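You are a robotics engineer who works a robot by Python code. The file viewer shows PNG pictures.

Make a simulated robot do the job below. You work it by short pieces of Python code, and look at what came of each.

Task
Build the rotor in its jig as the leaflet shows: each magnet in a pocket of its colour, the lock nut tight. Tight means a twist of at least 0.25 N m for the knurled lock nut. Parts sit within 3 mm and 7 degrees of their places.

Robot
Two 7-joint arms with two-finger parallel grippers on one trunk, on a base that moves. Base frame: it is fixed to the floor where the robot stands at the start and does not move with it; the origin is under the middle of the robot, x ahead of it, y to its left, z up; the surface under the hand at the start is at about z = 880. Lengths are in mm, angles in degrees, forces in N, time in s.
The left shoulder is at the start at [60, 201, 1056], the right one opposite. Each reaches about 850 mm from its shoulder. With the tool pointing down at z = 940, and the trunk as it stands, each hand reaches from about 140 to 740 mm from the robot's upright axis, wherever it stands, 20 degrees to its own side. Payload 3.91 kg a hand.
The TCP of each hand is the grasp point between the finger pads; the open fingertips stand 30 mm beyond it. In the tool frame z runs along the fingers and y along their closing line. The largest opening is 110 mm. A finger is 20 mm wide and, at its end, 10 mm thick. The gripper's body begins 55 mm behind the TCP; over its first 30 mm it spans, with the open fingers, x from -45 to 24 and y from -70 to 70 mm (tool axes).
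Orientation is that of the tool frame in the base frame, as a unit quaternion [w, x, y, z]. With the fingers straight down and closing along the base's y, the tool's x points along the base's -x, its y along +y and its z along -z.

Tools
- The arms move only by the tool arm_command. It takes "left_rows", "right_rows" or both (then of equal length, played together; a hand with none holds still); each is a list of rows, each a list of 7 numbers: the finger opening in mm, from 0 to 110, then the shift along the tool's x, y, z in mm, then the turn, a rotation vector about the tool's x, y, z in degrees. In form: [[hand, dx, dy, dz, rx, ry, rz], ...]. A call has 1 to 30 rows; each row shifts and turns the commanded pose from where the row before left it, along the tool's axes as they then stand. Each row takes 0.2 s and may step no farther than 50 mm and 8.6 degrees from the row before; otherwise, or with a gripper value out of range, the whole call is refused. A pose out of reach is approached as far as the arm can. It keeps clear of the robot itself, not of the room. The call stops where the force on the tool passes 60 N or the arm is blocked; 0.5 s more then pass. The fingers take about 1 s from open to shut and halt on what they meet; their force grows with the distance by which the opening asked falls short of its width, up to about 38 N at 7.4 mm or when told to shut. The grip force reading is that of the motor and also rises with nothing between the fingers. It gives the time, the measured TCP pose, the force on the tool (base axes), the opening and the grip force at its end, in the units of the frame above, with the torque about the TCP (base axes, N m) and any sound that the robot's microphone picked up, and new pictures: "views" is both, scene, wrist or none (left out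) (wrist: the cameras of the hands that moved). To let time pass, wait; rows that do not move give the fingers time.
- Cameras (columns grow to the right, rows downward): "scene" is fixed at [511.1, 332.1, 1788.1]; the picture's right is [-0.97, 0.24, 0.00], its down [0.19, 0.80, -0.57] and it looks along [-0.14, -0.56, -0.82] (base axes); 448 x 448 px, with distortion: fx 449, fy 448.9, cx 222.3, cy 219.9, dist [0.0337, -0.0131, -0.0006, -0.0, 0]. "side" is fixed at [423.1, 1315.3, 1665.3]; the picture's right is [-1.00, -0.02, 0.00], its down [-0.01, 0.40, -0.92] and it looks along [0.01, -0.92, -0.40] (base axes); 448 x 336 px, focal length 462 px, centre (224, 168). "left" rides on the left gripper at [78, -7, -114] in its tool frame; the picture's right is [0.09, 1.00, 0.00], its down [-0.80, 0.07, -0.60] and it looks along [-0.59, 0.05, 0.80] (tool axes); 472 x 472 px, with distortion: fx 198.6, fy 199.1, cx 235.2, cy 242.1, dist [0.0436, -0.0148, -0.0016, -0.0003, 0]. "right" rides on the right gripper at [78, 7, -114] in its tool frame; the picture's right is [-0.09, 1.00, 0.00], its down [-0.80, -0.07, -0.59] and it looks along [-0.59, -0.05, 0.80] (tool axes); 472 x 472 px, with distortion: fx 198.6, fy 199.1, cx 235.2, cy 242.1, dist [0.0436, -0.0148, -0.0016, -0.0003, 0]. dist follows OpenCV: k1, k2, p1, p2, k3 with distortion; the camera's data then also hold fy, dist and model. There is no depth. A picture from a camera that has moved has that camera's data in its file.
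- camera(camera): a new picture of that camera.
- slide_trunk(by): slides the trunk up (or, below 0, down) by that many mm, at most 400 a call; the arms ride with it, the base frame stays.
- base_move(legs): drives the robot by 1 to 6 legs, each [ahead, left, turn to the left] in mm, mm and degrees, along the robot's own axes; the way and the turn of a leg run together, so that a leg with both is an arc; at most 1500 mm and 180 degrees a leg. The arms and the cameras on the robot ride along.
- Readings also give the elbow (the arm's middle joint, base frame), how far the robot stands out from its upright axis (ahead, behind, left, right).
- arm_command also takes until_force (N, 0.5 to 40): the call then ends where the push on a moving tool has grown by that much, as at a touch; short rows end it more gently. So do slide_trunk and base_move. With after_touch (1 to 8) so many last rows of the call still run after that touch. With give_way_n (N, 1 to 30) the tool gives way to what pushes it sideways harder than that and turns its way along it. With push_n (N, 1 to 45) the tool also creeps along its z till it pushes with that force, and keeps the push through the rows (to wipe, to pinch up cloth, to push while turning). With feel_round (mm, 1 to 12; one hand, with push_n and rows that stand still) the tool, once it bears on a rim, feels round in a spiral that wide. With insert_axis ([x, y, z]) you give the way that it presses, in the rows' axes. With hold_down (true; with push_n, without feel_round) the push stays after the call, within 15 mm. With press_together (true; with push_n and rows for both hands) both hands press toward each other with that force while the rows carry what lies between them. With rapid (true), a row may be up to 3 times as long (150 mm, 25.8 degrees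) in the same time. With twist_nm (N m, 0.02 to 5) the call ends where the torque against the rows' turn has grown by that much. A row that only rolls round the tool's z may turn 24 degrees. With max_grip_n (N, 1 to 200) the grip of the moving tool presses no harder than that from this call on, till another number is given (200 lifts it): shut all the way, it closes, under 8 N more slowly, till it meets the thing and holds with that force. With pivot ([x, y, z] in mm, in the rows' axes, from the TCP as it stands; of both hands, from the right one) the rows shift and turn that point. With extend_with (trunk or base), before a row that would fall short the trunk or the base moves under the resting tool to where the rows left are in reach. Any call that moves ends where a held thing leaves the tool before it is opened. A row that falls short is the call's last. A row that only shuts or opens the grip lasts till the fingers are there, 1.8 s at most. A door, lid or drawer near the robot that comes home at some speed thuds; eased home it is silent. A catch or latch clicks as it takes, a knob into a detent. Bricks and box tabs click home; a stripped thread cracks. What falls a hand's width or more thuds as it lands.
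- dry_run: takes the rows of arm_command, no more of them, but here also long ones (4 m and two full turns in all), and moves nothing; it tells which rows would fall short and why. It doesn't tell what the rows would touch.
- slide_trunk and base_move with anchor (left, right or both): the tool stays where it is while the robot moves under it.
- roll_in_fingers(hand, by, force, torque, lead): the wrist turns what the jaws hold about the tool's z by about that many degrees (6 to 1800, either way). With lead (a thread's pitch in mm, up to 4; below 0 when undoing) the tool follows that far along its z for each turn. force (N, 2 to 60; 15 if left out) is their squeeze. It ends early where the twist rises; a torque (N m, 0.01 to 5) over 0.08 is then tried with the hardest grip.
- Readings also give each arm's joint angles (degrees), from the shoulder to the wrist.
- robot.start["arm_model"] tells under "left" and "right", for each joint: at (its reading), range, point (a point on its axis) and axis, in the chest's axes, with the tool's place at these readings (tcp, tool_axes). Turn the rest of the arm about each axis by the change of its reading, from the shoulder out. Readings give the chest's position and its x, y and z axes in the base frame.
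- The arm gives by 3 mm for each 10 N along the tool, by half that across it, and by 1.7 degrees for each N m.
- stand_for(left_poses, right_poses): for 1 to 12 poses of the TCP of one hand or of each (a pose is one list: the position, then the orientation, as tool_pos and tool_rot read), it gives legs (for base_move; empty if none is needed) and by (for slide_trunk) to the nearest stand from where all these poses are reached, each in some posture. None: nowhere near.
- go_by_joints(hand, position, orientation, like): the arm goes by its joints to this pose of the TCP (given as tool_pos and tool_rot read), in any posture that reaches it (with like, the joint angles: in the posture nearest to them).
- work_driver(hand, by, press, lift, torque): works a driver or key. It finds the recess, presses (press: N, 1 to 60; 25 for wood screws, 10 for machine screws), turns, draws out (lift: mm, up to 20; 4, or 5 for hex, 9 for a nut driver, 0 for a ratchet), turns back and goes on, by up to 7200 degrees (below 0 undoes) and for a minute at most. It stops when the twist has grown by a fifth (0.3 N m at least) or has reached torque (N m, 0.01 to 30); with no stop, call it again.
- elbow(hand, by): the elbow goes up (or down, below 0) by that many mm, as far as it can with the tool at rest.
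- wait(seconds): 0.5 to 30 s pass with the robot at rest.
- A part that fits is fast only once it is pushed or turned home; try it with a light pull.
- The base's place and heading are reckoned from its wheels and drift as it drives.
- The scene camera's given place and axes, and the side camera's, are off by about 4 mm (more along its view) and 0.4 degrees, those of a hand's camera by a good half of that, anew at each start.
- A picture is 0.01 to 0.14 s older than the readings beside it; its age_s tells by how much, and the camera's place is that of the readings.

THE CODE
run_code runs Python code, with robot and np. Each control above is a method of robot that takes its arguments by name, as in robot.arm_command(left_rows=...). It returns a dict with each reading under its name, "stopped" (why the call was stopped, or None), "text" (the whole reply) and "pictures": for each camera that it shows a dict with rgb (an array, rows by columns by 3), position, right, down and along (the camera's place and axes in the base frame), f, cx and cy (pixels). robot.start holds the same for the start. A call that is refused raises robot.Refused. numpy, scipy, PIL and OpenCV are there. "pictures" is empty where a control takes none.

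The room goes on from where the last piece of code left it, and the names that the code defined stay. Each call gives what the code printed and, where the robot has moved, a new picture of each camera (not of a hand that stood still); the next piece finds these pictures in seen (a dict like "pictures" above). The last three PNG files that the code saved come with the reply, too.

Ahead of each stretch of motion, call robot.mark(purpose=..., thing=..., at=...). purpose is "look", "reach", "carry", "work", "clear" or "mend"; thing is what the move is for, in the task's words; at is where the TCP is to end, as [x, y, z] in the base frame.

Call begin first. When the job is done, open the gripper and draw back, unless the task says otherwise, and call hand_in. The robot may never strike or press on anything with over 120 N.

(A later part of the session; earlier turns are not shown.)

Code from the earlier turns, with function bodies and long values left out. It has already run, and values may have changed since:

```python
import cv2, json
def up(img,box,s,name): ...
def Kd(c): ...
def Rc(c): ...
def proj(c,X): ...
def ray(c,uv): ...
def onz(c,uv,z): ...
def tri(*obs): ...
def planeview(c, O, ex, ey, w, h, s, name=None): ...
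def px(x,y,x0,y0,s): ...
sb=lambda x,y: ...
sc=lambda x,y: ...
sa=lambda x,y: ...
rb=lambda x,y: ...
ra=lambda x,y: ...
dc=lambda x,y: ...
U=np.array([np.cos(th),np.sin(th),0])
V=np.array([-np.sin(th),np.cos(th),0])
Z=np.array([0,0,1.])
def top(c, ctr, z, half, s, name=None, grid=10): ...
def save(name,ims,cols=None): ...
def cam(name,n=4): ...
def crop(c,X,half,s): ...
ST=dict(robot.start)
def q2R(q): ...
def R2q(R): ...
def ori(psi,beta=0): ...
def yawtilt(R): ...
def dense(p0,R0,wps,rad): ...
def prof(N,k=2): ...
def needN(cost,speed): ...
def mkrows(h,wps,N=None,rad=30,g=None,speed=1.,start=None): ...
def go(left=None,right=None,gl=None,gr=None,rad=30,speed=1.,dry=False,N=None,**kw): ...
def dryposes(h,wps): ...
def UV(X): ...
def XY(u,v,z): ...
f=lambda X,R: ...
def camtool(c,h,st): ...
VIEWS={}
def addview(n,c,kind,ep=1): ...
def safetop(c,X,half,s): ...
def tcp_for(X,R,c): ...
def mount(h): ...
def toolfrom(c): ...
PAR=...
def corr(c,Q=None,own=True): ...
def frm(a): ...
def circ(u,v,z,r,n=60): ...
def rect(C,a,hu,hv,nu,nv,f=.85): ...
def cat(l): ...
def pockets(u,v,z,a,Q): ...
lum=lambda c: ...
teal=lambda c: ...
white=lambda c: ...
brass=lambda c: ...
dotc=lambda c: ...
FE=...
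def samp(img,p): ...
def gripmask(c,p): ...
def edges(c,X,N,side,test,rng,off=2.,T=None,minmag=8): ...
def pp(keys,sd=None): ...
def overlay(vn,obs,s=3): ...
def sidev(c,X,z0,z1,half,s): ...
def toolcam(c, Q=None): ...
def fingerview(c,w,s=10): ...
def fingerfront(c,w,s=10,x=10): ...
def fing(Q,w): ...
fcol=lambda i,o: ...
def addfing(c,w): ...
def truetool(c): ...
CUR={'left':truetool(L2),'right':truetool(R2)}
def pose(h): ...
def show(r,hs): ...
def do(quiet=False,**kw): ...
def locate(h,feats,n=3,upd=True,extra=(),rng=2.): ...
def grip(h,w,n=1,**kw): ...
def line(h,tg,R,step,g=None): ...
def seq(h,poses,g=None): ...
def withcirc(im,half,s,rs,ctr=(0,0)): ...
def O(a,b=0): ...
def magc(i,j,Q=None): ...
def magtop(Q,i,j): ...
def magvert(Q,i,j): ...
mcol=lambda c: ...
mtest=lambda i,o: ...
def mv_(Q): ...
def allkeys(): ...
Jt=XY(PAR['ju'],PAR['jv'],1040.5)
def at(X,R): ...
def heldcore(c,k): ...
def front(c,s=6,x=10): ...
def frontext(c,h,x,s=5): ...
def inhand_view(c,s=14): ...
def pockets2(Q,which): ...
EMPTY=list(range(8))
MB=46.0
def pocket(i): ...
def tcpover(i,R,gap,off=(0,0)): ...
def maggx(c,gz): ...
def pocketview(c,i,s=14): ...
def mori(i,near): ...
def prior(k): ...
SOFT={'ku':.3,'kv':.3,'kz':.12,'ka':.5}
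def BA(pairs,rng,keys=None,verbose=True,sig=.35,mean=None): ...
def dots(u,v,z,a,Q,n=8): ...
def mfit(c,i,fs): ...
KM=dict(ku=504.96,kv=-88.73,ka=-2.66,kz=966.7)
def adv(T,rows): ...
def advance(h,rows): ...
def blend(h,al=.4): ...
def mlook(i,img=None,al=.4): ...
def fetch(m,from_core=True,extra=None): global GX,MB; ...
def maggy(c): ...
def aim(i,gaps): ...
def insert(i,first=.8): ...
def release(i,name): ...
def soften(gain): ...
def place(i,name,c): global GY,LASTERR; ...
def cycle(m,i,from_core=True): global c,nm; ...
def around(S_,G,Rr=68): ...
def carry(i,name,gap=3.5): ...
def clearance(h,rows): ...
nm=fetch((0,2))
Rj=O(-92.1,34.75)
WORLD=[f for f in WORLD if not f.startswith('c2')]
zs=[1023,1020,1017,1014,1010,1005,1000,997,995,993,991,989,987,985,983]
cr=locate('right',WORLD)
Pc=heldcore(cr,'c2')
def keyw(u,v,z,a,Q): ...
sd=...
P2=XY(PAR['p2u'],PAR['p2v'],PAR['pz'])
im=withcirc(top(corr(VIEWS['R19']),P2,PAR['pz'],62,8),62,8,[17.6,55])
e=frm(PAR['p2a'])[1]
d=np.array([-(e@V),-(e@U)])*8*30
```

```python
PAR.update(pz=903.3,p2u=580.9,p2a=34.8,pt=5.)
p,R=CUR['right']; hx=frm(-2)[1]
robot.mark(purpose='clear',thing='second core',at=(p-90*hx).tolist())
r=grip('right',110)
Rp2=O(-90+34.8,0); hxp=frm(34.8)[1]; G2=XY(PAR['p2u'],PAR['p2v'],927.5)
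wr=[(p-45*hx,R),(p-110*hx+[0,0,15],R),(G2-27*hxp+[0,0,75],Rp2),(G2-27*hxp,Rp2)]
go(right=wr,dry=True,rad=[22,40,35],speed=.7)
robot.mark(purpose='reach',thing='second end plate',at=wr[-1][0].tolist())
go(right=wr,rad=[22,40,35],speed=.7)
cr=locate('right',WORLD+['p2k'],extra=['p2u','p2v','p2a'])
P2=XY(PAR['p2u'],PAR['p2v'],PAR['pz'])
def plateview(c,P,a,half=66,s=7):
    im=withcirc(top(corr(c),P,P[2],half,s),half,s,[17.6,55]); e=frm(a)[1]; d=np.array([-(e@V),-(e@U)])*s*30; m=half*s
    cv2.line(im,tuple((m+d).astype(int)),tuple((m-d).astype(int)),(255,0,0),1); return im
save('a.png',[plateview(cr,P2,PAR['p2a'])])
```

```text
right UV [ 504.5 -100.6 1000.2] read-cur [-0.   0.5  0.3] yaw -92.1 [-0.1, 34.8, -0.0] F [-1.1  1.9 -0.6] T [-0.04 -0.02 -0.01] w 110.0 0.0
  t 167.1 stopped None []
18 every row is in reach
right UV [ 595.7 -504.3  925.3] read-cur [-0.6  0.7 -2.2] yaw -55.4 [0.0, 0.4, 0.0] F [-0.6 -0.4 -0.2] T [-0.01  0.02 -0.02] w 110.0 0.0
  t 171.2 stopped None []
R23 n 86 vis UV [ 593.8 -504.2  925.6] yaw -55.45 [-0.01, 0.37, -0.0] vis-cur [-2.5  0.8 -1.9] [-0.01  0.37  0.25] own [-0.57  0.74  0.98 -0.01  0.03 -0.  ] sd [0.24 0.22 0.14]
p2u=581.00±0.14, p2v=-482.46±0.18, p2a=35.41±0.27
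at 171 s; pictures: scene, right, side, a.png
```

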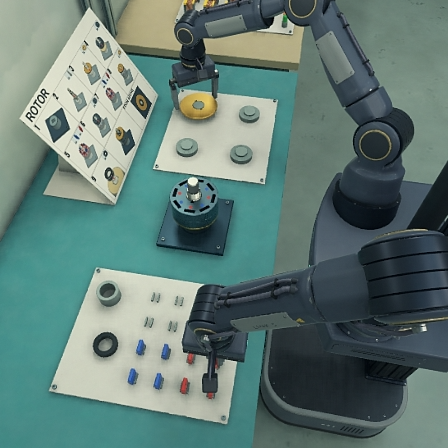

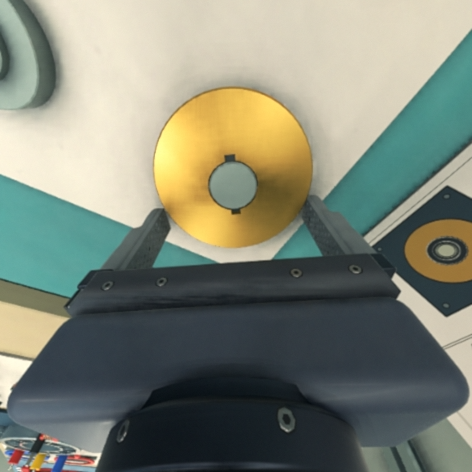

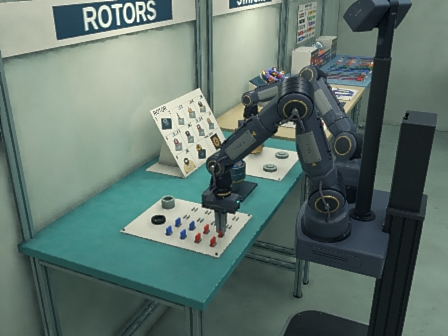

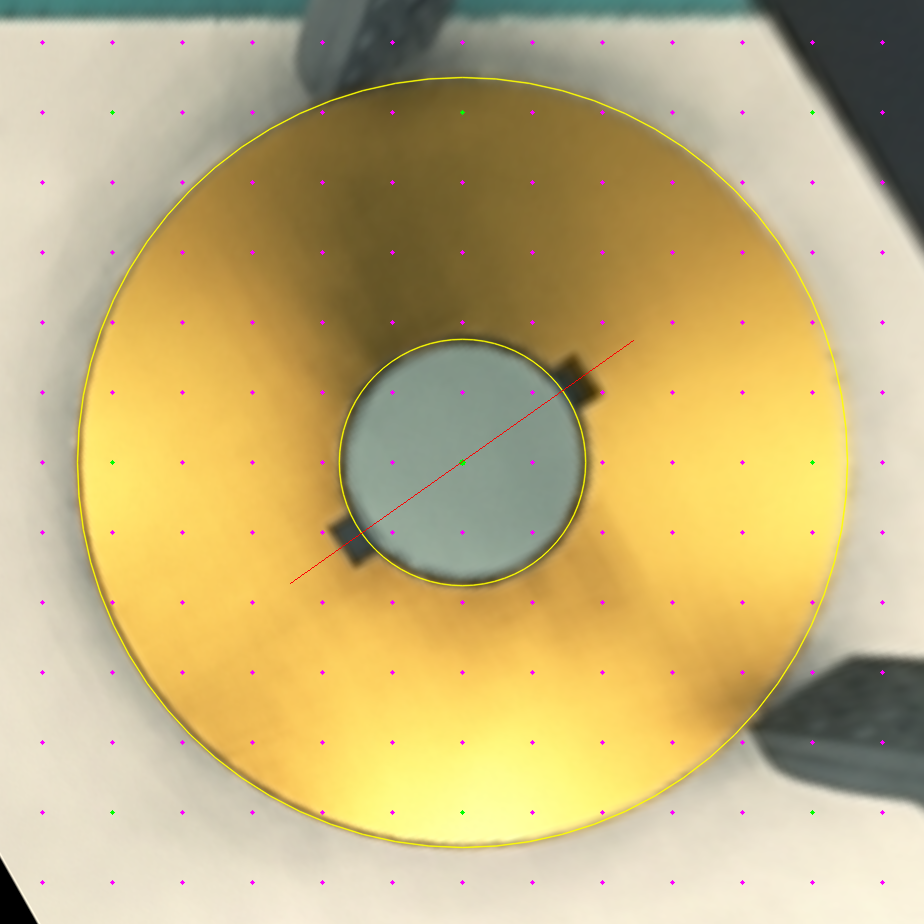

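```python
EMPTY[:]=range(8); KM.update(ku=504.95,kv=-88.9,ka=-.85,kz=992.7); PAR.update(KM)
Sx=addview('S4',cam('scene'),'scene'); FE['sk']=(FE['kk'][0],'all',FE['kk'][2])
for rg in(2,1.5): obs,sd=BA({'S4':['sk']},rg,['ku','kv','ka'])
pp(['ku','kv','ka'],sd); KM['ka']=PAR['ka']; PAR.update(KM)
SOFT['ka']=1.5; SOFT['kz']=.4
def insert(i,first=.8):
    r=do(left_rows=aim(i,[first,-.7,-2.2,-4.5,-8,-11.5,-(MB-32.6)]),until_force=4,quiet=True)
    print('  ins stopped:',(r['stopped'] or '')[:20],'F',r['left_wrist_force'],'t',r['t'])
    c=mlook(i,al=1 if r['stopped'] else .4); return r,c
c=locate('left',WORLD); blend('left'); print(ST['left_width'])
c=carry(4,nm); KM['kz']=PAR['kz']; SOFT.update(ka=.5,kz=.12)
save('a.png',[pocketview(c,4)])
```

```text
{'S4': (105, 0.12)}
{'S4': (105, 0.13)}
ku=504.71±0.12, kv=-88.87±0.13, ka=-1.02±0.23
L63 n 114 vis UV [394.5 237.2 931.4] yaw -89.55 [0.36, -0.12, -0.0] vis-cur [-0.1 -0.5 -0.1] [-0.01  0.01  0.02] own [ 0.38 -0.    0.4  -0.01  0.03 -0.03] sd [0.14 0.14 0.11]
5.9
  carry rows 14 clr 8.2 w 5.9
  L64 n 151 err x 1.76 y 0.60 gap 4.33 yaw -0.03 tilt [0.14, 0.06] vis-cur [ 1.63  0.81 -0.91] core [ 5.0504e+02 -8.8870e+01 -8.8000e-01  9.9277e+02]
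at 175 s; pictures: scene, left, side, a.png
```

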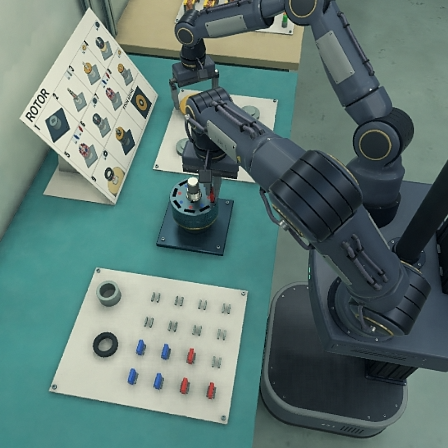

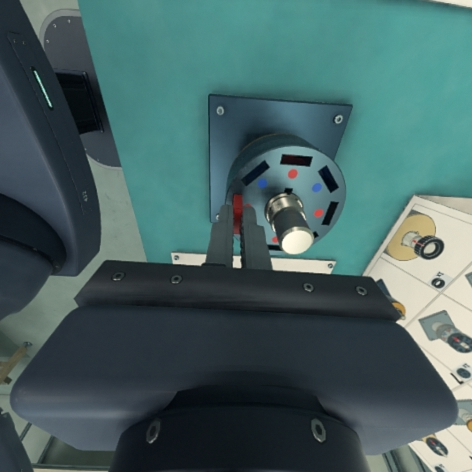

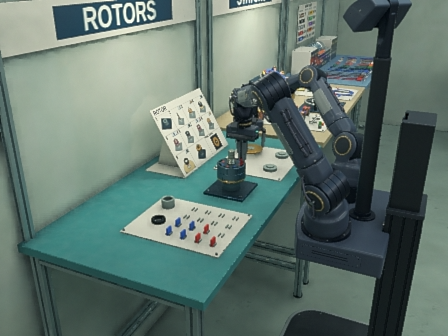

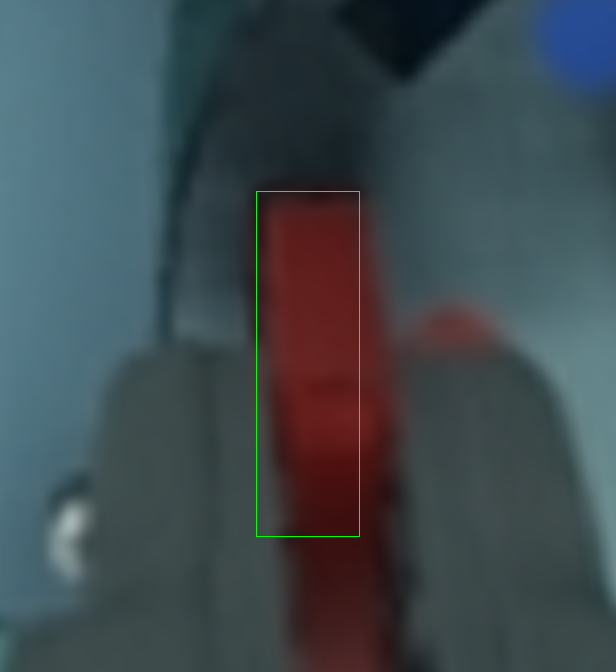

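```python
np.set_printoptions(suppress=True)
ims=[]; ok,c=place(4,nm,c); print(ok)
if ok:
    c=release(4,nm); ims.append(pocketview(c,4,10))
    ok,im=cycle((1,2),2); ims.append(im); print(ok)
save('a.png',ims or [pocketview(c,4,10)])
```

```text
L65 n 150 err x -0.30 y 0.31 gap 1.46 yaw -0.09 tilt [0.07, 0.12] vis-cur [-0.39  0.31  0.4 ] core [505.04 -88.87  -0.88 992.81]
  ins stopped:  F [0.0, 1.6, 0.2] t 177.3
  L66 n 147 err x -0.84 y 0.17 gap -14.03 yaw -0.04 tilt [0.1, 0.09] vis-cur [-0.77  0.25 -0.05] core [505.1  -88.84  -0.93 992.82]
True
  L67 n 147 err x -1.15 y 0.11 gap -13.79 yaw -0.06 tilt [-0.2, -0.04] vis-cur [-0.23 -0.31 -0.25] core [505.02 -88.78  -0.86 992.82]
L68 n 124 vis UV [446.6 238.  930.9] yaw -89.98 [0.01, -0.3, -0.0] vis-cur [ 0.5  0.3 -0.6] [ 0.01 -0.3   0.15] own [-0.4  -0.76  0.56 -0.01  0.06  0.01] sd [0.12 0.12 0.08]
  grasp err [-0.27 -0.47 -0.63] rows 14 clr 3.1
L69 n 118 vis UV [446.6 237.5 931.4] yaw -89.98 [0.06, -0.29, -0.0] vis-cur [-0.  -0.5  0.6] [0.05 0.02 0.  ] own [-0.4  -0.74  0.65 -0.01  0.05  0.01] sd [0.13 0.13 0.08]
  w 5.7 37.8 gx [ 0.25 -0.1 ] 0.29 MB 46.59
  carry rows 20 clr 8.2 w 5.7
  L70 n 132 err x -0.08 y -0.24 gap 2.43 yaw 0.23 tilt [0.04, -0.25] vis-cur [ 0.26 -0.35  1.09] core [504.84 -88.91  -0.93 992.8 ]
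  ins stopped: stopped in row 5 (le F [-0.8, 0.1, -0.2] t 188.6
  L71 n 130 err x -0.37 y -0.26 gap -2.79 yaw 0.13 tilt [-0.19, -0.17] vis-cur [-0.09  0.74  1.01] core [504.73 -88.96  -0.93 992.79]
False
at 189 s; pictures: scene, left, side, a.png
```

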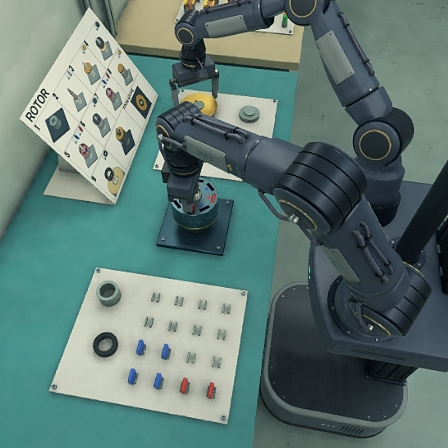

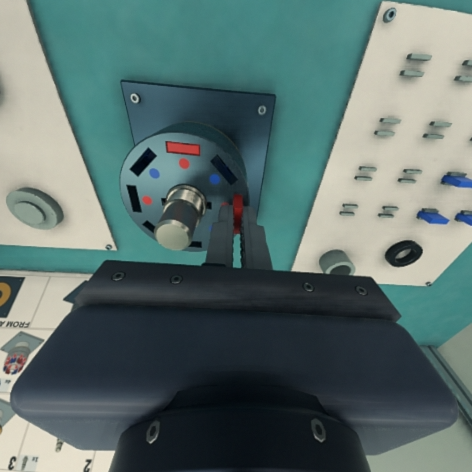

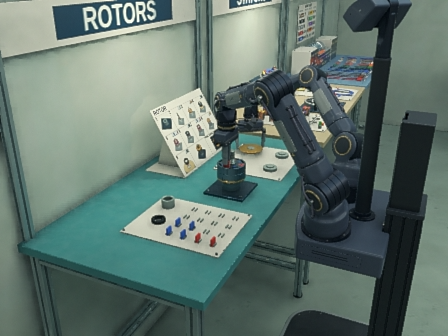

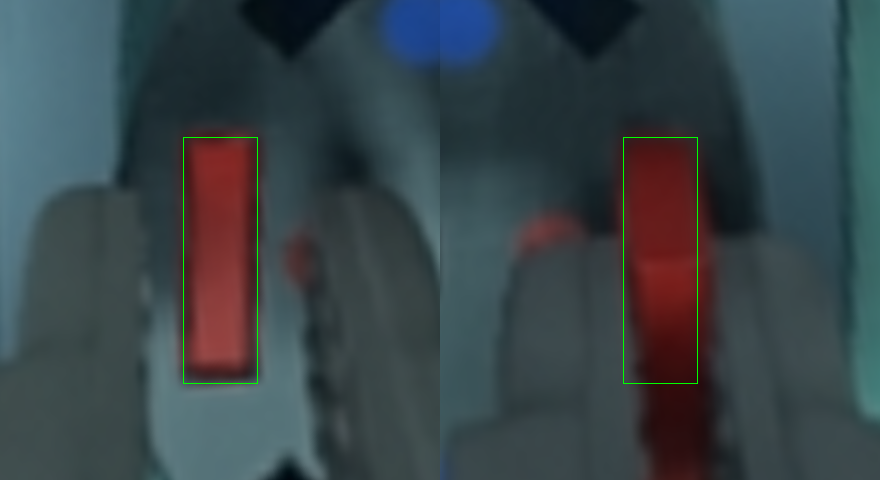

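```python
def resume(i,c):
    g0=c['err'][2]; gs=[g for g in(-4.5,-8,-11.5) if g<g0-.8]+[-(MB-32.6)]
    r=do(left_rows=aim(i,gs),until_force=5,quiet=True); print('  resume stopped:',(r['stopped'] or '')[:20],'F',r['left_wrist_force'])
    c=mlook(i,al=1 if r['stopped'] else .4); return c['err'][2]<-9,c
ok,c=resume(2,c); print(ok)
if ok: c=release(2,nm)
save('a.png',[pocketview(c,2,10)])
```

```text
resume stopped:  F [1.2, -1.5, -0.2]
  L72 n 131 err x 0.07 y 0.21 gap -13.60 yaw -0.29 tilt [-0.08, 0.09] vis-cur [-0.01  0.34 -0.36] core [504.61 -88.86  -1.02 992.76]
True
  L73 n 127 err x 0.50 y 1.45 gap -13.24 yaw -0.35 tilt [-0.1, 0.18] vis-cur [ 0.43  1.3  -0.39] core [504.64 -88.8   -0.92 992.79]
at 191 s; pictures: scene, left, side, a.png
```

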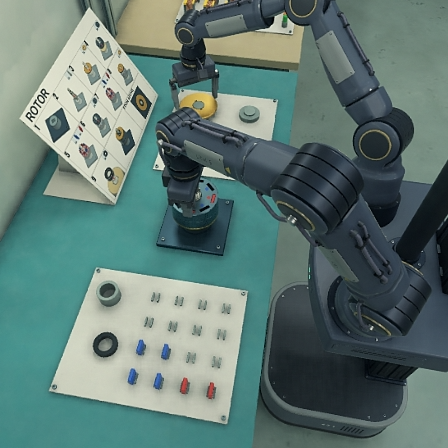

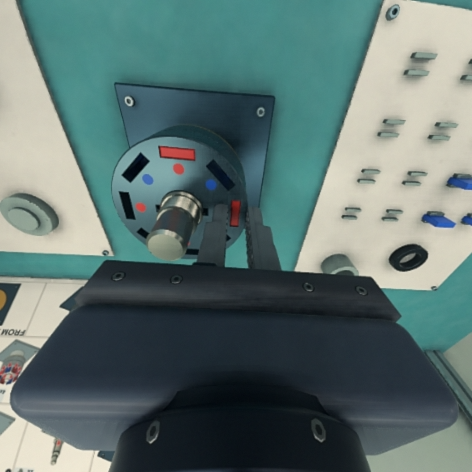

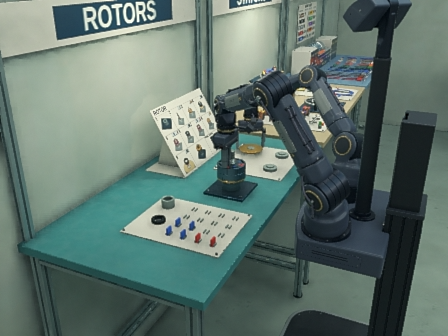

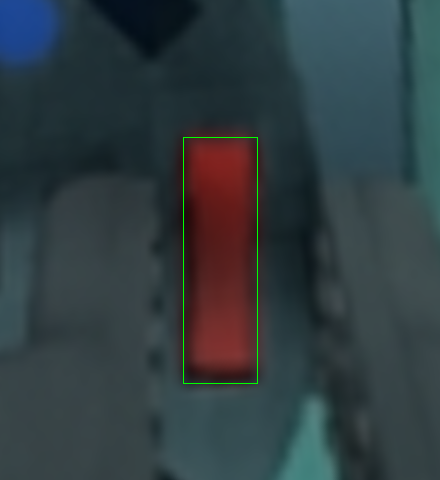

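```python
ims=[]
for m,i in(((0,3),0),((1,3),6)):
    ok,im=cycle(m,i); ims.append(im); print(ok)
    if not ok: break
save('a.png',ims)
```

```text
L74 n 79 vis UV [392.5 293.8 929.8] yaw -89.78 [0.08, -0.22, -0.0] vis-cur [-1.7 -1.7 -1.7] [ 0.08 -0.22 -0.05] own [ 0.14 -0.14  0.33  0.    0.03  0.  ] sd [0.17 0.16 0.16]
  grasp err [ 1.69  1.66 -1.7 ] rows 19 clr 4.0
L75 n 72 vis UV [394.3 294.7 931.4] yaw -89.79 [0.2, -0.26, -0.0] vis-cur [ 0.4 -0.4  0.2] [ 0.11 -0.04  0.01] own [-0.1  -0.6   0.97 -0.02  0.03  0.02] sd [0.18 0.17 0.16]
  w 5.6 37.4 gx [0.5 0.3] 0.85 MB 46.54
  carry rows 17 clr 7.9 w 5.6
  L76 n 124 err x 0.64 y 0.06 gap 4.62 yaw 0.04 tilt [-0.14, 0.06] vis-cur [ 0.55  0.58 -1.14] core [505.28 -88.83  -0.94 992.81]
  ins stopped:  F [-0.9, -0.3, -0.9] t 202.6
  L77 n 114 err x 0.18 y -0.45 gap -14.87 yaw 0.07 tilt [-0.11, -0.01] vis-cur [ 0.31 -0.29  0.96] core [505.43 -88.75  -0.92 992.78]
  L78 n 108 err x 1.04 y -0.78 gap -14.80 yaw 0.02 tilt [-0.04, 0.06] vis-cur [ 1.04 -0.37 -0.04] core [505.37 -88.59  -0.85 992.74]
True
L79 n 79 vis UV [447.3 295.  932.3] yaw -90.02 [-0.05, -0.07, 0.0] vis-cur [ 1.3 -0.6  0.8] [-0.05 -0.07  0.19] own [ 0.79 -0.2   0.54  0.02  0.05 -0.  ] sd [0.16 0.15 0.14]
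  grasp err [ 0.61 -1.29  0.84] rows 16 clr 3.1
L80 n 63 vis UV [446.2 294.5 930.8] yaw -89.96 [-0.02, -0.16, 0.0] vis-cur [-0.1 -0.5 -0.9] [ 0.03 -0.09 -0.06] own [ 0.31  1.14  0.06  0.04  0.04 -0.04] sd [0.18 0.17 0.14]
  w 5.8 38.0 gx [1.3  0.65] 1.19 MB 45.93
  carry rows 20 clr 7.5 w 5.8
  L81 n 108 err x 0.17 y 1.09 gap 1.93 yaw 0.09 tilt [-0.25, 0.18] vis-cur [0.61 0.45 1.55] core [504.79 -89.    -0.86 992.76]
  L82 n 111 err x -0.05 y 0.25 gap 2.16 yaw 0.15 tilt [-0.23, 0.16] vis-cur [ 0.01  0.19 -0.27] core [504.74 -88.98  -0.96 992.77]
  ins stopped:  F [-0.4, -0.4, 0.0] t 215.3
  L83 n 104 err x -0.21 y 0.24 gap -13.22 yaw 0.08 tilt [0.21, 0.09] vis-cur [-0.23  0.42 -0.1 ] core [504.69 -89.01  -0.84 992.76]
  L84 n 109 err x -0.02 y -0.01 gap -13.49 yaw -0.40 tilt [0.1, 0.09] vis-cur [ 0.32 -0.55  0.26] core [504.56 -89.24  -0.85 992.77]
True
at 216 s; pictures: scene, left, side, a.png
```

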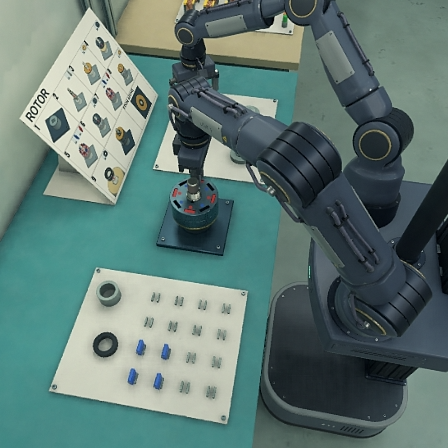

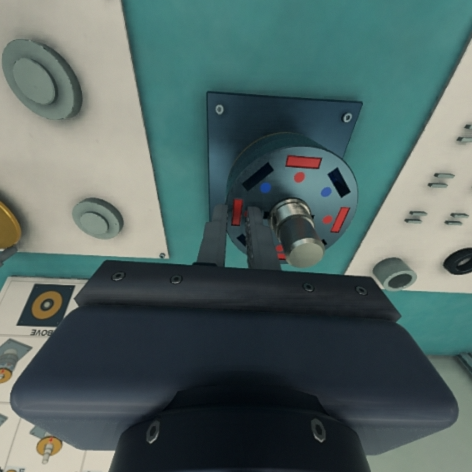

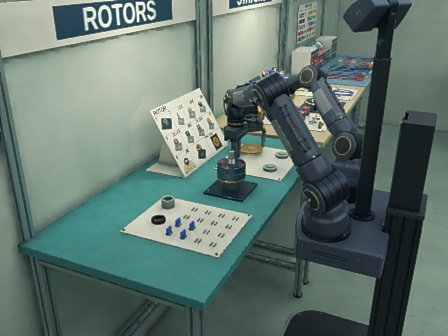

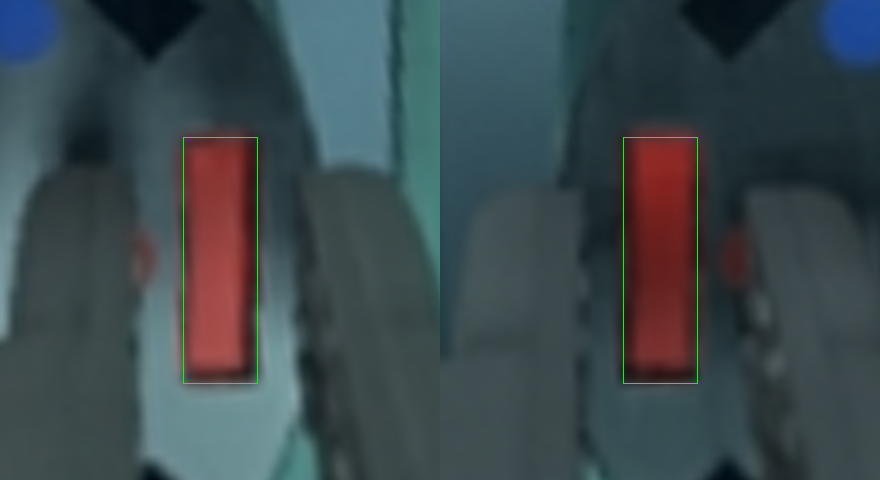

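```python
ims=[]
for m,i in(((2,2),5),((3,2),7)):
    ok,im=cycle(m,i); ims.append(im); print(ok)
    if not ok: break
save('a.png',ims)
```

```text
L85 n 93 vis UV [498.7 238.6 931.5] yaw -89.89 [-0.1, -0.13, 0.0] vis-cur [ 0.6  0.8 -0. ] [-0.1  -0.13  0.06] own [ 0.84  0.33 -0.41  0.04 -0.01 -0.05] sd [0.11 0.13 0.08]
  grasp err [-0.77 -0.62 -0.03] rows 20 clr 2.9
L86 n 80 vis UV [498.9 237.1 931.4] yaw -89.89 [0.18, -0.01, -0.0] vis-cur [ 0.3 -0.9 -0.1] [0.28 0.11 0.  ] own [ 1.29 -0.1   0.46  0.01  0.06  0.  ] sd [0.12 0.13 0.08]
  w 5.9 37.9 gx [1.1 0.4] 0.76 MB 46.5
  carry rows 16 clr 7.6 w 5.9
  L87 n 123 err x -0.85 y 0.09 gap 3.78 yaw 0.03 tilt [-0.05, 0.05] vis-cur [-0.78  0.3  -0.25] core [504.7  -89.02  -0.93 992.75]
  L88 n 120 err x 0.54 y -0.02 gap 1.03 yaw 0.08 tilt [-0.1, -0.04] vis-cur [ 0.79 -0.22  0.9 ] core [504.48 -88.99  -0.95 992.72]
  ins stopped:  F [0.4, -3.5, -0.1] t 229.0
  L89 n 111 err x 0.13 y 0.32 gap -13.62 yaw 0.01 tilt [-0.02, -0.17] vis-cur [ 0.06  0.54 -0.29] core [504.68 -88.93  -0.89 992.73]
  L90 n 110 err x 0.21 y 0.24 gap -14.53 yaw 0.11 tilt [-0.05, -0.02] vis-cur [-0.08 -0.1   0.9 ] core [504.81 -89.06  -1.02 992.74]
True
L91 n 72 vis UV [550.3 238.8 932.2] yaw -89.89 [-0.23, -0.11, 0.0] vis-cur [0.4 0.8 0.7] [-0.23 -0.11  0.06] own [ 0.58 -0.39  0.54  0.02  0.07 -0.07] sd [0.11 0.14 0.09]
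  grasp err [-0.8  -0.43  0.72] rows 16 clr 3.0
L92 n 62 vis UV [550.6 236.5 932.1] yaw -89.88 [-0.06, -0.04, 0.0] vis-cur [ 0.3 -1.6  0.4] [ 0.16  0.08 -0.01] own [ 0.36 -0.78 -0.37 -0.01  0.03 -0.07] sd [0.12 0.14 0.09]
  w 5.7 37.6 gx [0.85 0.55] 1.5 MB 47.24
  carry rows 16 clr 8.1 w 5.7
  L93 n 112 err x 0.51 y 1.59 gap 3.57 yaw -0.29 tilt [-0.18, 0.12] vis-cur [ 0.79  1.68 -0.09] core [505.2  -89.04  -0.9  992.76]
  L94 n 110 err x -0.03 y 0.10 gap 2.53 yaw -0.06 tilt [-0.13, 0.16] vis-cur [-0.17  0.09 -0.64] core [505.18 -89.09  -0.92 992.77]
  ins stopped:  F [1.9, -1.8, -0.1] t 241.7
  L95 n 100 err x -0.73 y -0.55 gap -15.55 yaw 0.47 tilt [-0.24, 0.2] vis-cur [-0.8  -0.56  0.9 ] core [505.25 -89.13  -0.97 992.78]
  L96 n 99 err x -0.58 y -1.24 gap -16.07 yaw 0.49 tilt [0.15, -0.27] vis-cur [ 0.46 -0.4   0.5 ] core [505.38 -89.11  -1.05 992.79]
True
at 243 s; pictures: scene, left, side, a.png
```

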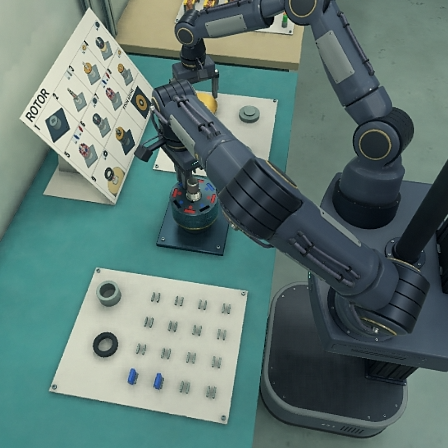

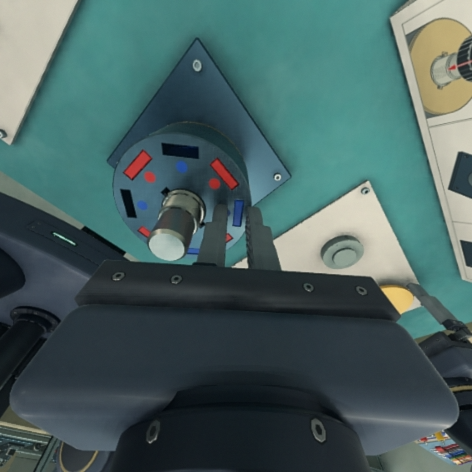

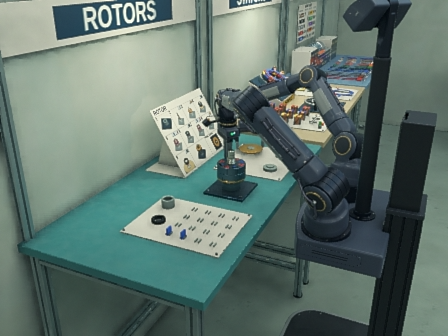

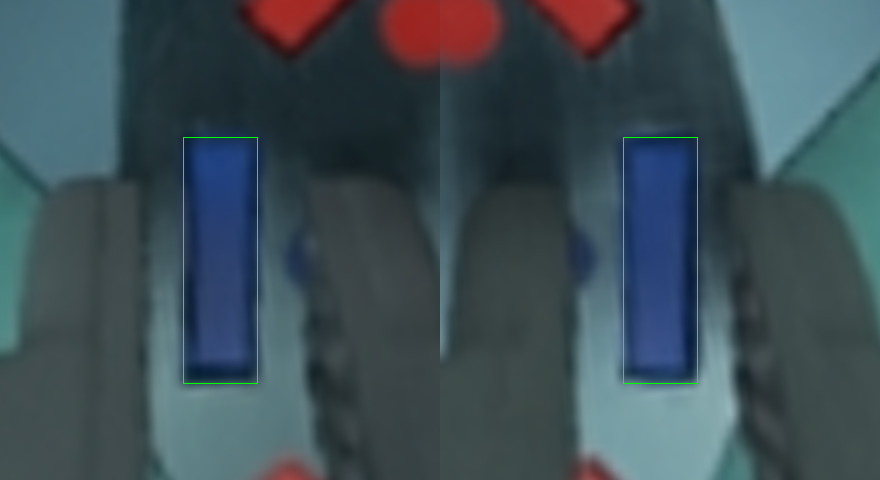

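```python
ims=[]
for m,i in(((2,3),3),((3,3),1)):
    ok,im=cycle(m,i); ims.append(im); print(ok)
    if not ok: break
save('a.png',ims); up(c['rgb'],(110,110,370,290),4.5,'b.png')
```

```text
L97 n 61 vis UV [495.9 295.8 933. ] yaw -89.78 [0.25, 0.31, 0.0] vis-cur [-2.   0.1  1.5] [ 0.25  0.31 -0.05] own [ 0.95 -0.58 -0.31  0.01  0.02 -0.01] sd [0.15 0.15 0.12]
  grasp err [-0.1   1.99  1.54] rows 17 clr 2.9
L98 n 55 vis UV [498.1 294.9 931.4] yaw -89.77 [0.32, 0.32, 0.0] vis-cur [ 0.7 -0.9 -0.4] [ 0.07  0.01 -0.01] own [-0.15 -0.09  0.2   0.    0.02 -0.04] sd [0.17 0.15 0.12]
  w 5.8 38.0 gx [0.4 0.2] 0.71 MB 46.57
  carry rows 15 clr 7.5 w 5.8
  L99 n 91 err x 0.32 y 2.40 gap 4.53 yaw -0.04 tilt [-0.3, -0.13] vis-cur [ 0.17  1.73 -1.01] core [504.96 -88.95  -0.95 992.76]
  L100 n 88 err x 0.46 y -0.40 gap 1.31 yaw 0.00 tilt [0.21, 0.03] vis-cur [ 0.58 -0.07  0.6 ] core [505.1  -88.86  -1.01 992.75]
  ins stopped: stopped in row 5 (le F [0.1, 0.9, 0.1] t 254.1
  L101 n 84 err x -0.07 y -0.54 gap -2.40 yaw -0.02 tilt [0.19, 0.16] vis-cur [ 0.6   1.62 -1.04] core [505.07 -89.1   -0.99 992.76]
False
at 254 s; pictures: scene, left, side, a.png, b.png
```

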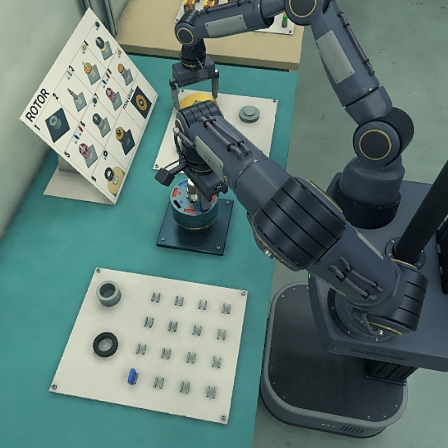

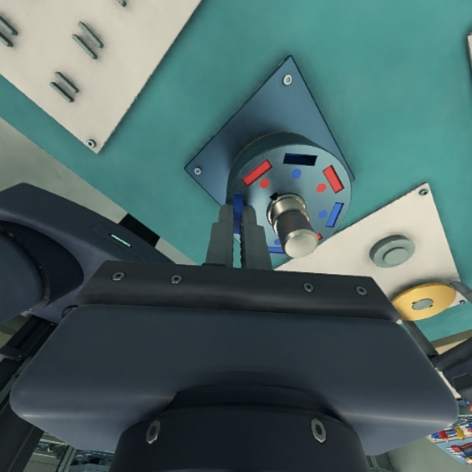

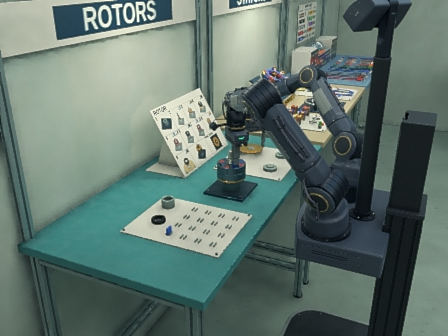

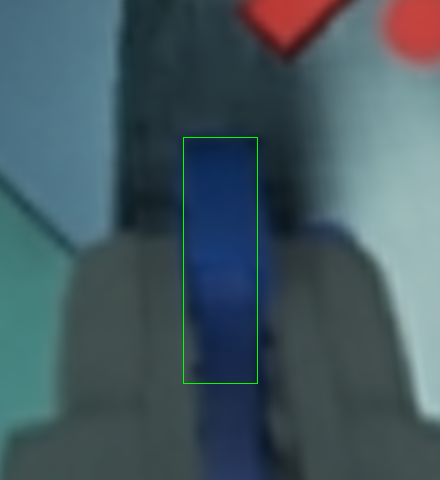

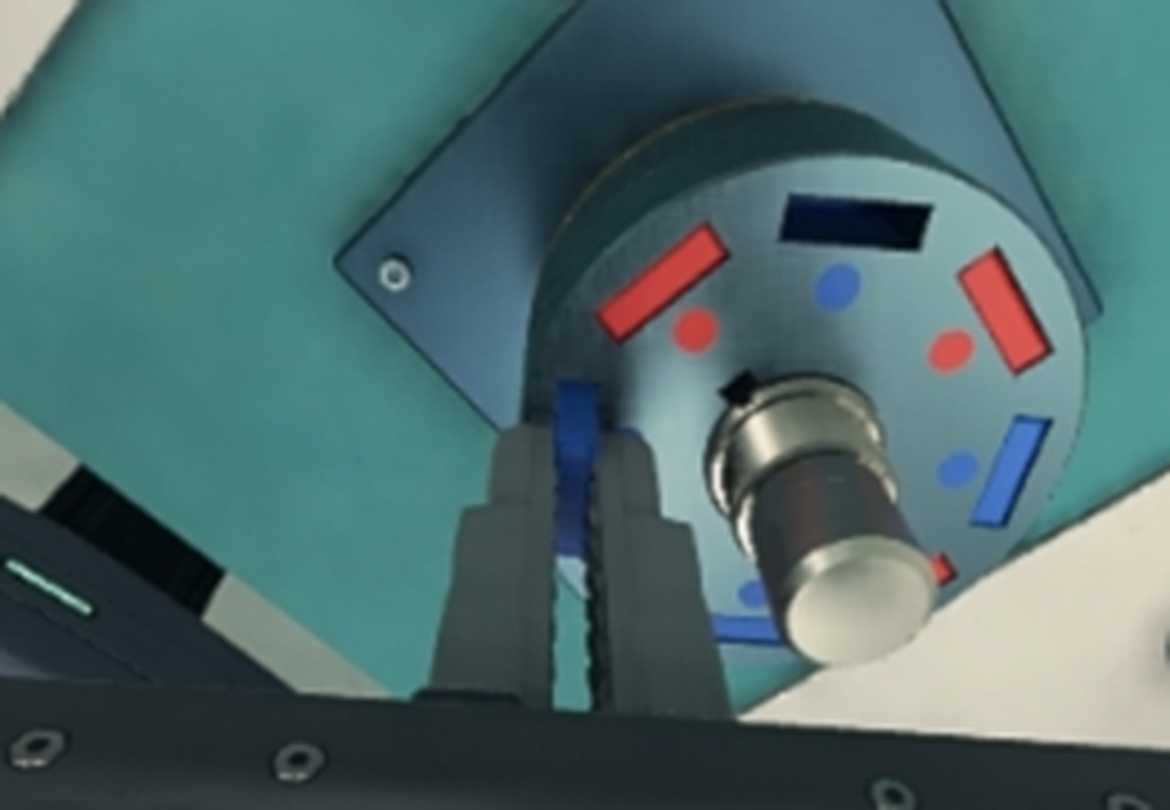

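```python
ims=[]; ok,c=resume(3,c); print(ok)
if ok:
    c=release(3,nm); ims.append(pocketview(c,3,10))
    ok,im=cycle((3,3),1); ims.append(im); print(ok)
save('a.png',ims or [pocketview(c,3,10)]); up(c['rgb'],(110,110,370,290),4.5,'b.png')
```

```text
resume stopped:  F [-0.2, -0.1, -0.7]
  L102 n 87 err x -0.62 y -0.39 gap -13.84 yaw 0.01 tilt [-0.14, -0.18] vis-cur [-0.42 -0.53 -0.12] core [505.1  -89.11  -1.01 992.75]
True
  L103 n 92 err x -0.84 y -0.36 gap -14.45 yaw 0.03 tilt [-0.06, -0.17] vis-cur [-0.15  0.03  0.59] core [505.11 -89.04  -1.04 992.76]
L104 n 49 vis UV [549.7 295.4 930.8] yaw -89.98 [-0.02, 0.06, -0.0] vis-cur [-0.  -0.5 -0.7] [-0.02  0.06  0.15] own [-0.67  1.07 -0.83  0.03 -0.01 -0.05] sd [0.17 0.16 0.14]
  grasp err [ 0.5   0.01 -0.71] rows 15 clr 3.4
L105 n 36 vis UV [549.4 296.1 931.8] yaw -89.91 [-0.01, -0.39, 0.0] vis-cur [-0.3  0.7  0.4] [ 0.01 -0.45 -0.07] own [-1.02 -0.22  1.04 -0.01  0.04 -0.03] sd [0.32 0.2  0.14]
  w 5.7 38.2 gx [ 0.   -0.55] -0.03 MB 46.93
  carry rows 15 clr 8.1 w 5.7
  L106 n 80 err x -0.01 y 1.71 gap 3.42 yaw -0.08 tilt [0.13, -0.07] vis-cur [0.32 1.96 0.11] core [505.09 -88.82  -0.91 992.74]
  L107 n 72 err x 0.84 y 0.37 gap 2.30 yaw -0.11 tilt [0.08, -0.06] vis-cur [ 0.91  0.25 -0.39] core [505.   -88.92  -0.84 992.73]
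  ins stopped:  F [-0.1, -0.4, 0.9] t 267.7
  L108 n 65 err x -0.41 y -0.42 gap -13.98 yaw -0.09 tilt [-0.09, 0.04] vis-cur [-0.46 -0.45 -0.33] core [505.03 -88.87  -0.87 992.72]
  L109 n 63 err x -0.92 y -0.36 gap -14.56 yaw -0.01 tilt [-0.03, 0.06] vis-cur [-0.47  0.18  0.56] core [505.01 -88.72  -0.97 992.73]
True
at 269 s; pictures: scene, left, side, a.png, b.png
```

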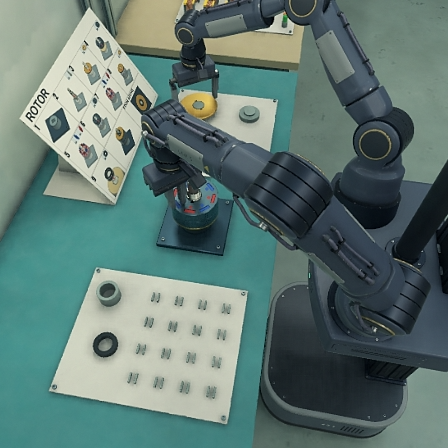

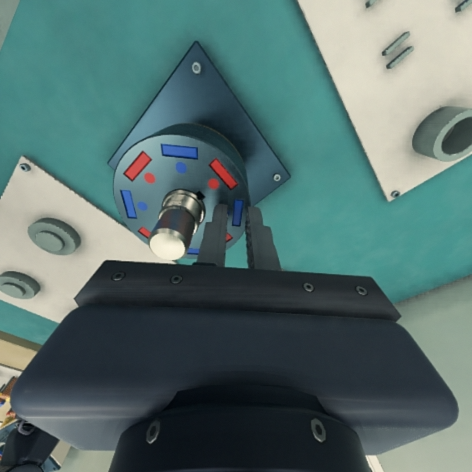

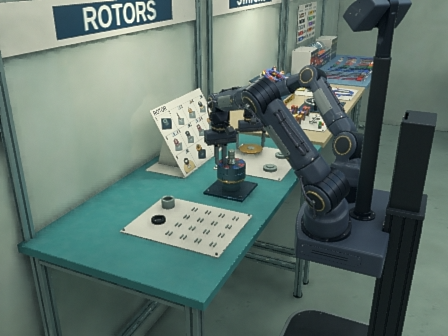

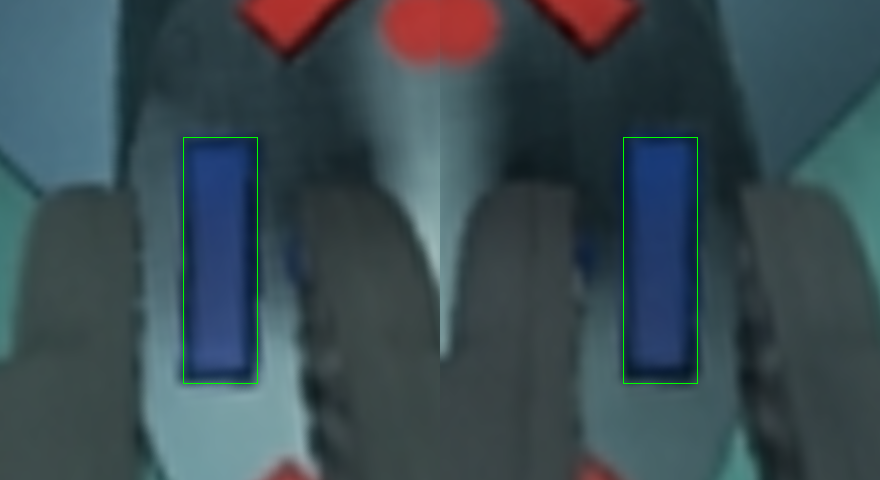

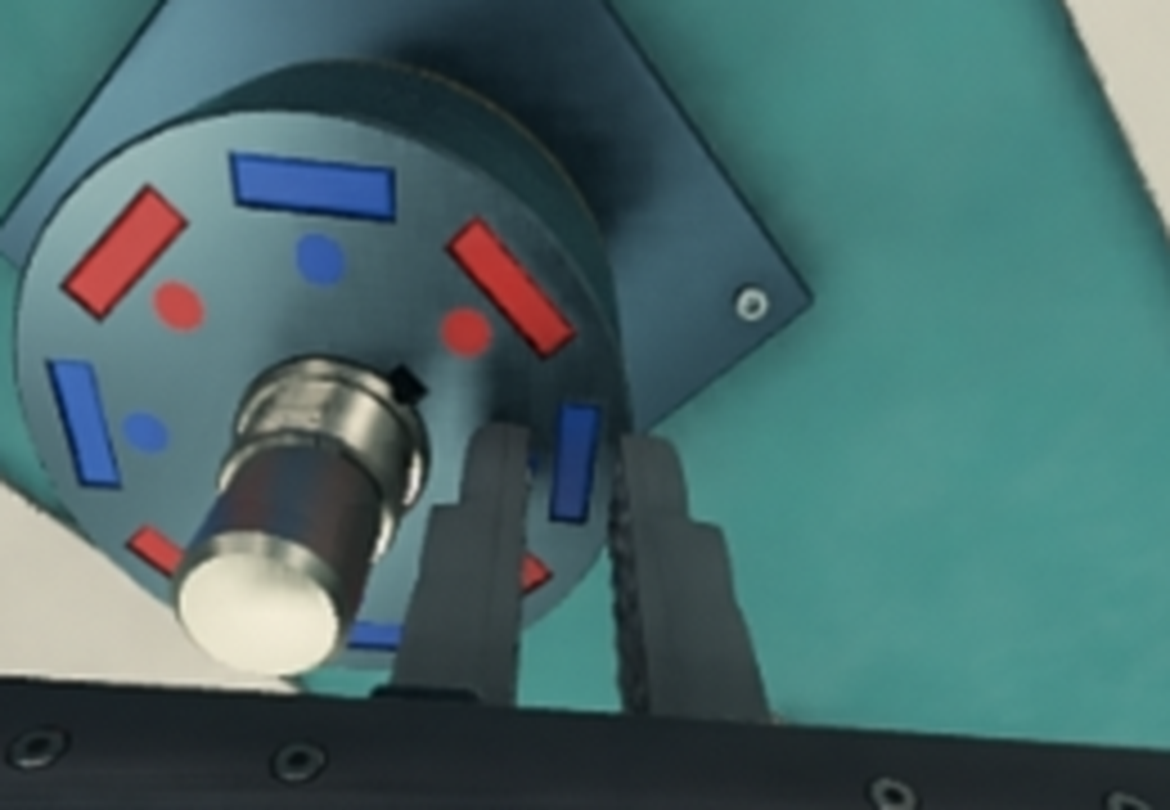

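```python
PAR.update(nu=625.,nv=241.,nz=897.,nr=25.,nb=15.5,nz0=885.)
dark=lambda c:lum(c)<75
FE['nt']=(lambda Q:circ(Q['nu'],Q['nv'],Q['nz'],Q['nr']),'far',lambda i,o:dark(i)&(lum(o)>95))
FE['nl']=(lambda Q:circ(Q['nu'],Q['nv'],Q['nz0'],Q['nr']),'near',lambda i,o:dark(i)&(lum(o)>80))
FE['ni']=(lambda Q:(lambda X,N:(X,-N))(*circ(Q['nu'],Q['nv'],Q['nz'],Q['nb'],40)),'far',lambda i,o:dark(i)&(lum(o)>70))
vs=['L2','L3','L4','L51','L57','L45','L86','L92','S1']
for rg in(5,3,1.5): obs,sd=BA({v:['nt','nl','ni'] for v in vs},rg,['nu','nv','nz','nr','nb'])
pp(['nu','nv','nz','nr','nb'],sd); NU=XY(PAR['nu'],PAR['nv'],PAR['nz'])
save('a.png',[withcirc(top(corr(VIEWS[v]),NU,NU[2],38,7),38,7,[PAR['nr'],PAR['nb']]) for v in('L3','L57','L92')]+[sidev(corr(VIEWS[v]),NU,870,920,38,7) for v in('L51','L86','D1')],3)
Jk=XY(505,-88.8,0)
def keyside(c,s=9):
    # plane through the keys (V-z), seen from the camera
    im=planeview(corr(c),XY(505,-88.8+35,1050),-V,-Z,70,75,s).copy()
    for z in range(980,1050,5):
        for v in range(-30,31,5): cv2.circle(im,(int((35+v)*s),int((1050-z)*s)),1,(0,255,0) if z%10==0 and v%10==0 else (255,0,255),-1)
        if z%10==0: cv2.putText(im,str(z),(2,int((1050-z)*s)),0,.5,(255,255,0))
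    return im
save('b.png',[keyside(VIEWS[v]) for v in('L23','L37','L73')])
```

```text
{'L2': (78, 0.29), 'L3': (78, 0.41), 'L4': (79, 0.29), 'L45': (34, 0.42), 'L51': (61, 0.49), 'L57': (74, 0.36), 'L86': (74, 0.33), 'L92': (75, 0.27), 'S1': (74, 0.17)}
{'L2': (78, 0.26), 'L3': (78, 0.33), 'L4': (78, 0.26), 'L45': (43, 0.39), 'L51': (64, 0.41), 'L57': (76, 0.39), 'L86': (74, 0.26), 'L92': (77, 0.23), 'S1': (80, 0.19)}
{'L2': (78, 0.28), 'L3': (78, 0.31), 'L4': (78, 0.29), 'L45': (42, 0.36), 'L51': (63, 0.44), 'L57': (76, 0.43), 'L86': (74, 0.29), 'L92': (77, 0.16), 'S1': (80, 0.15)}
nu=622.78±0.03, nv=242.53±0.02, nz=898.04±0.07, nr=24.13±0.02, nb=15.33±0.03
at 269 s; pictures: a.png, b.png
```

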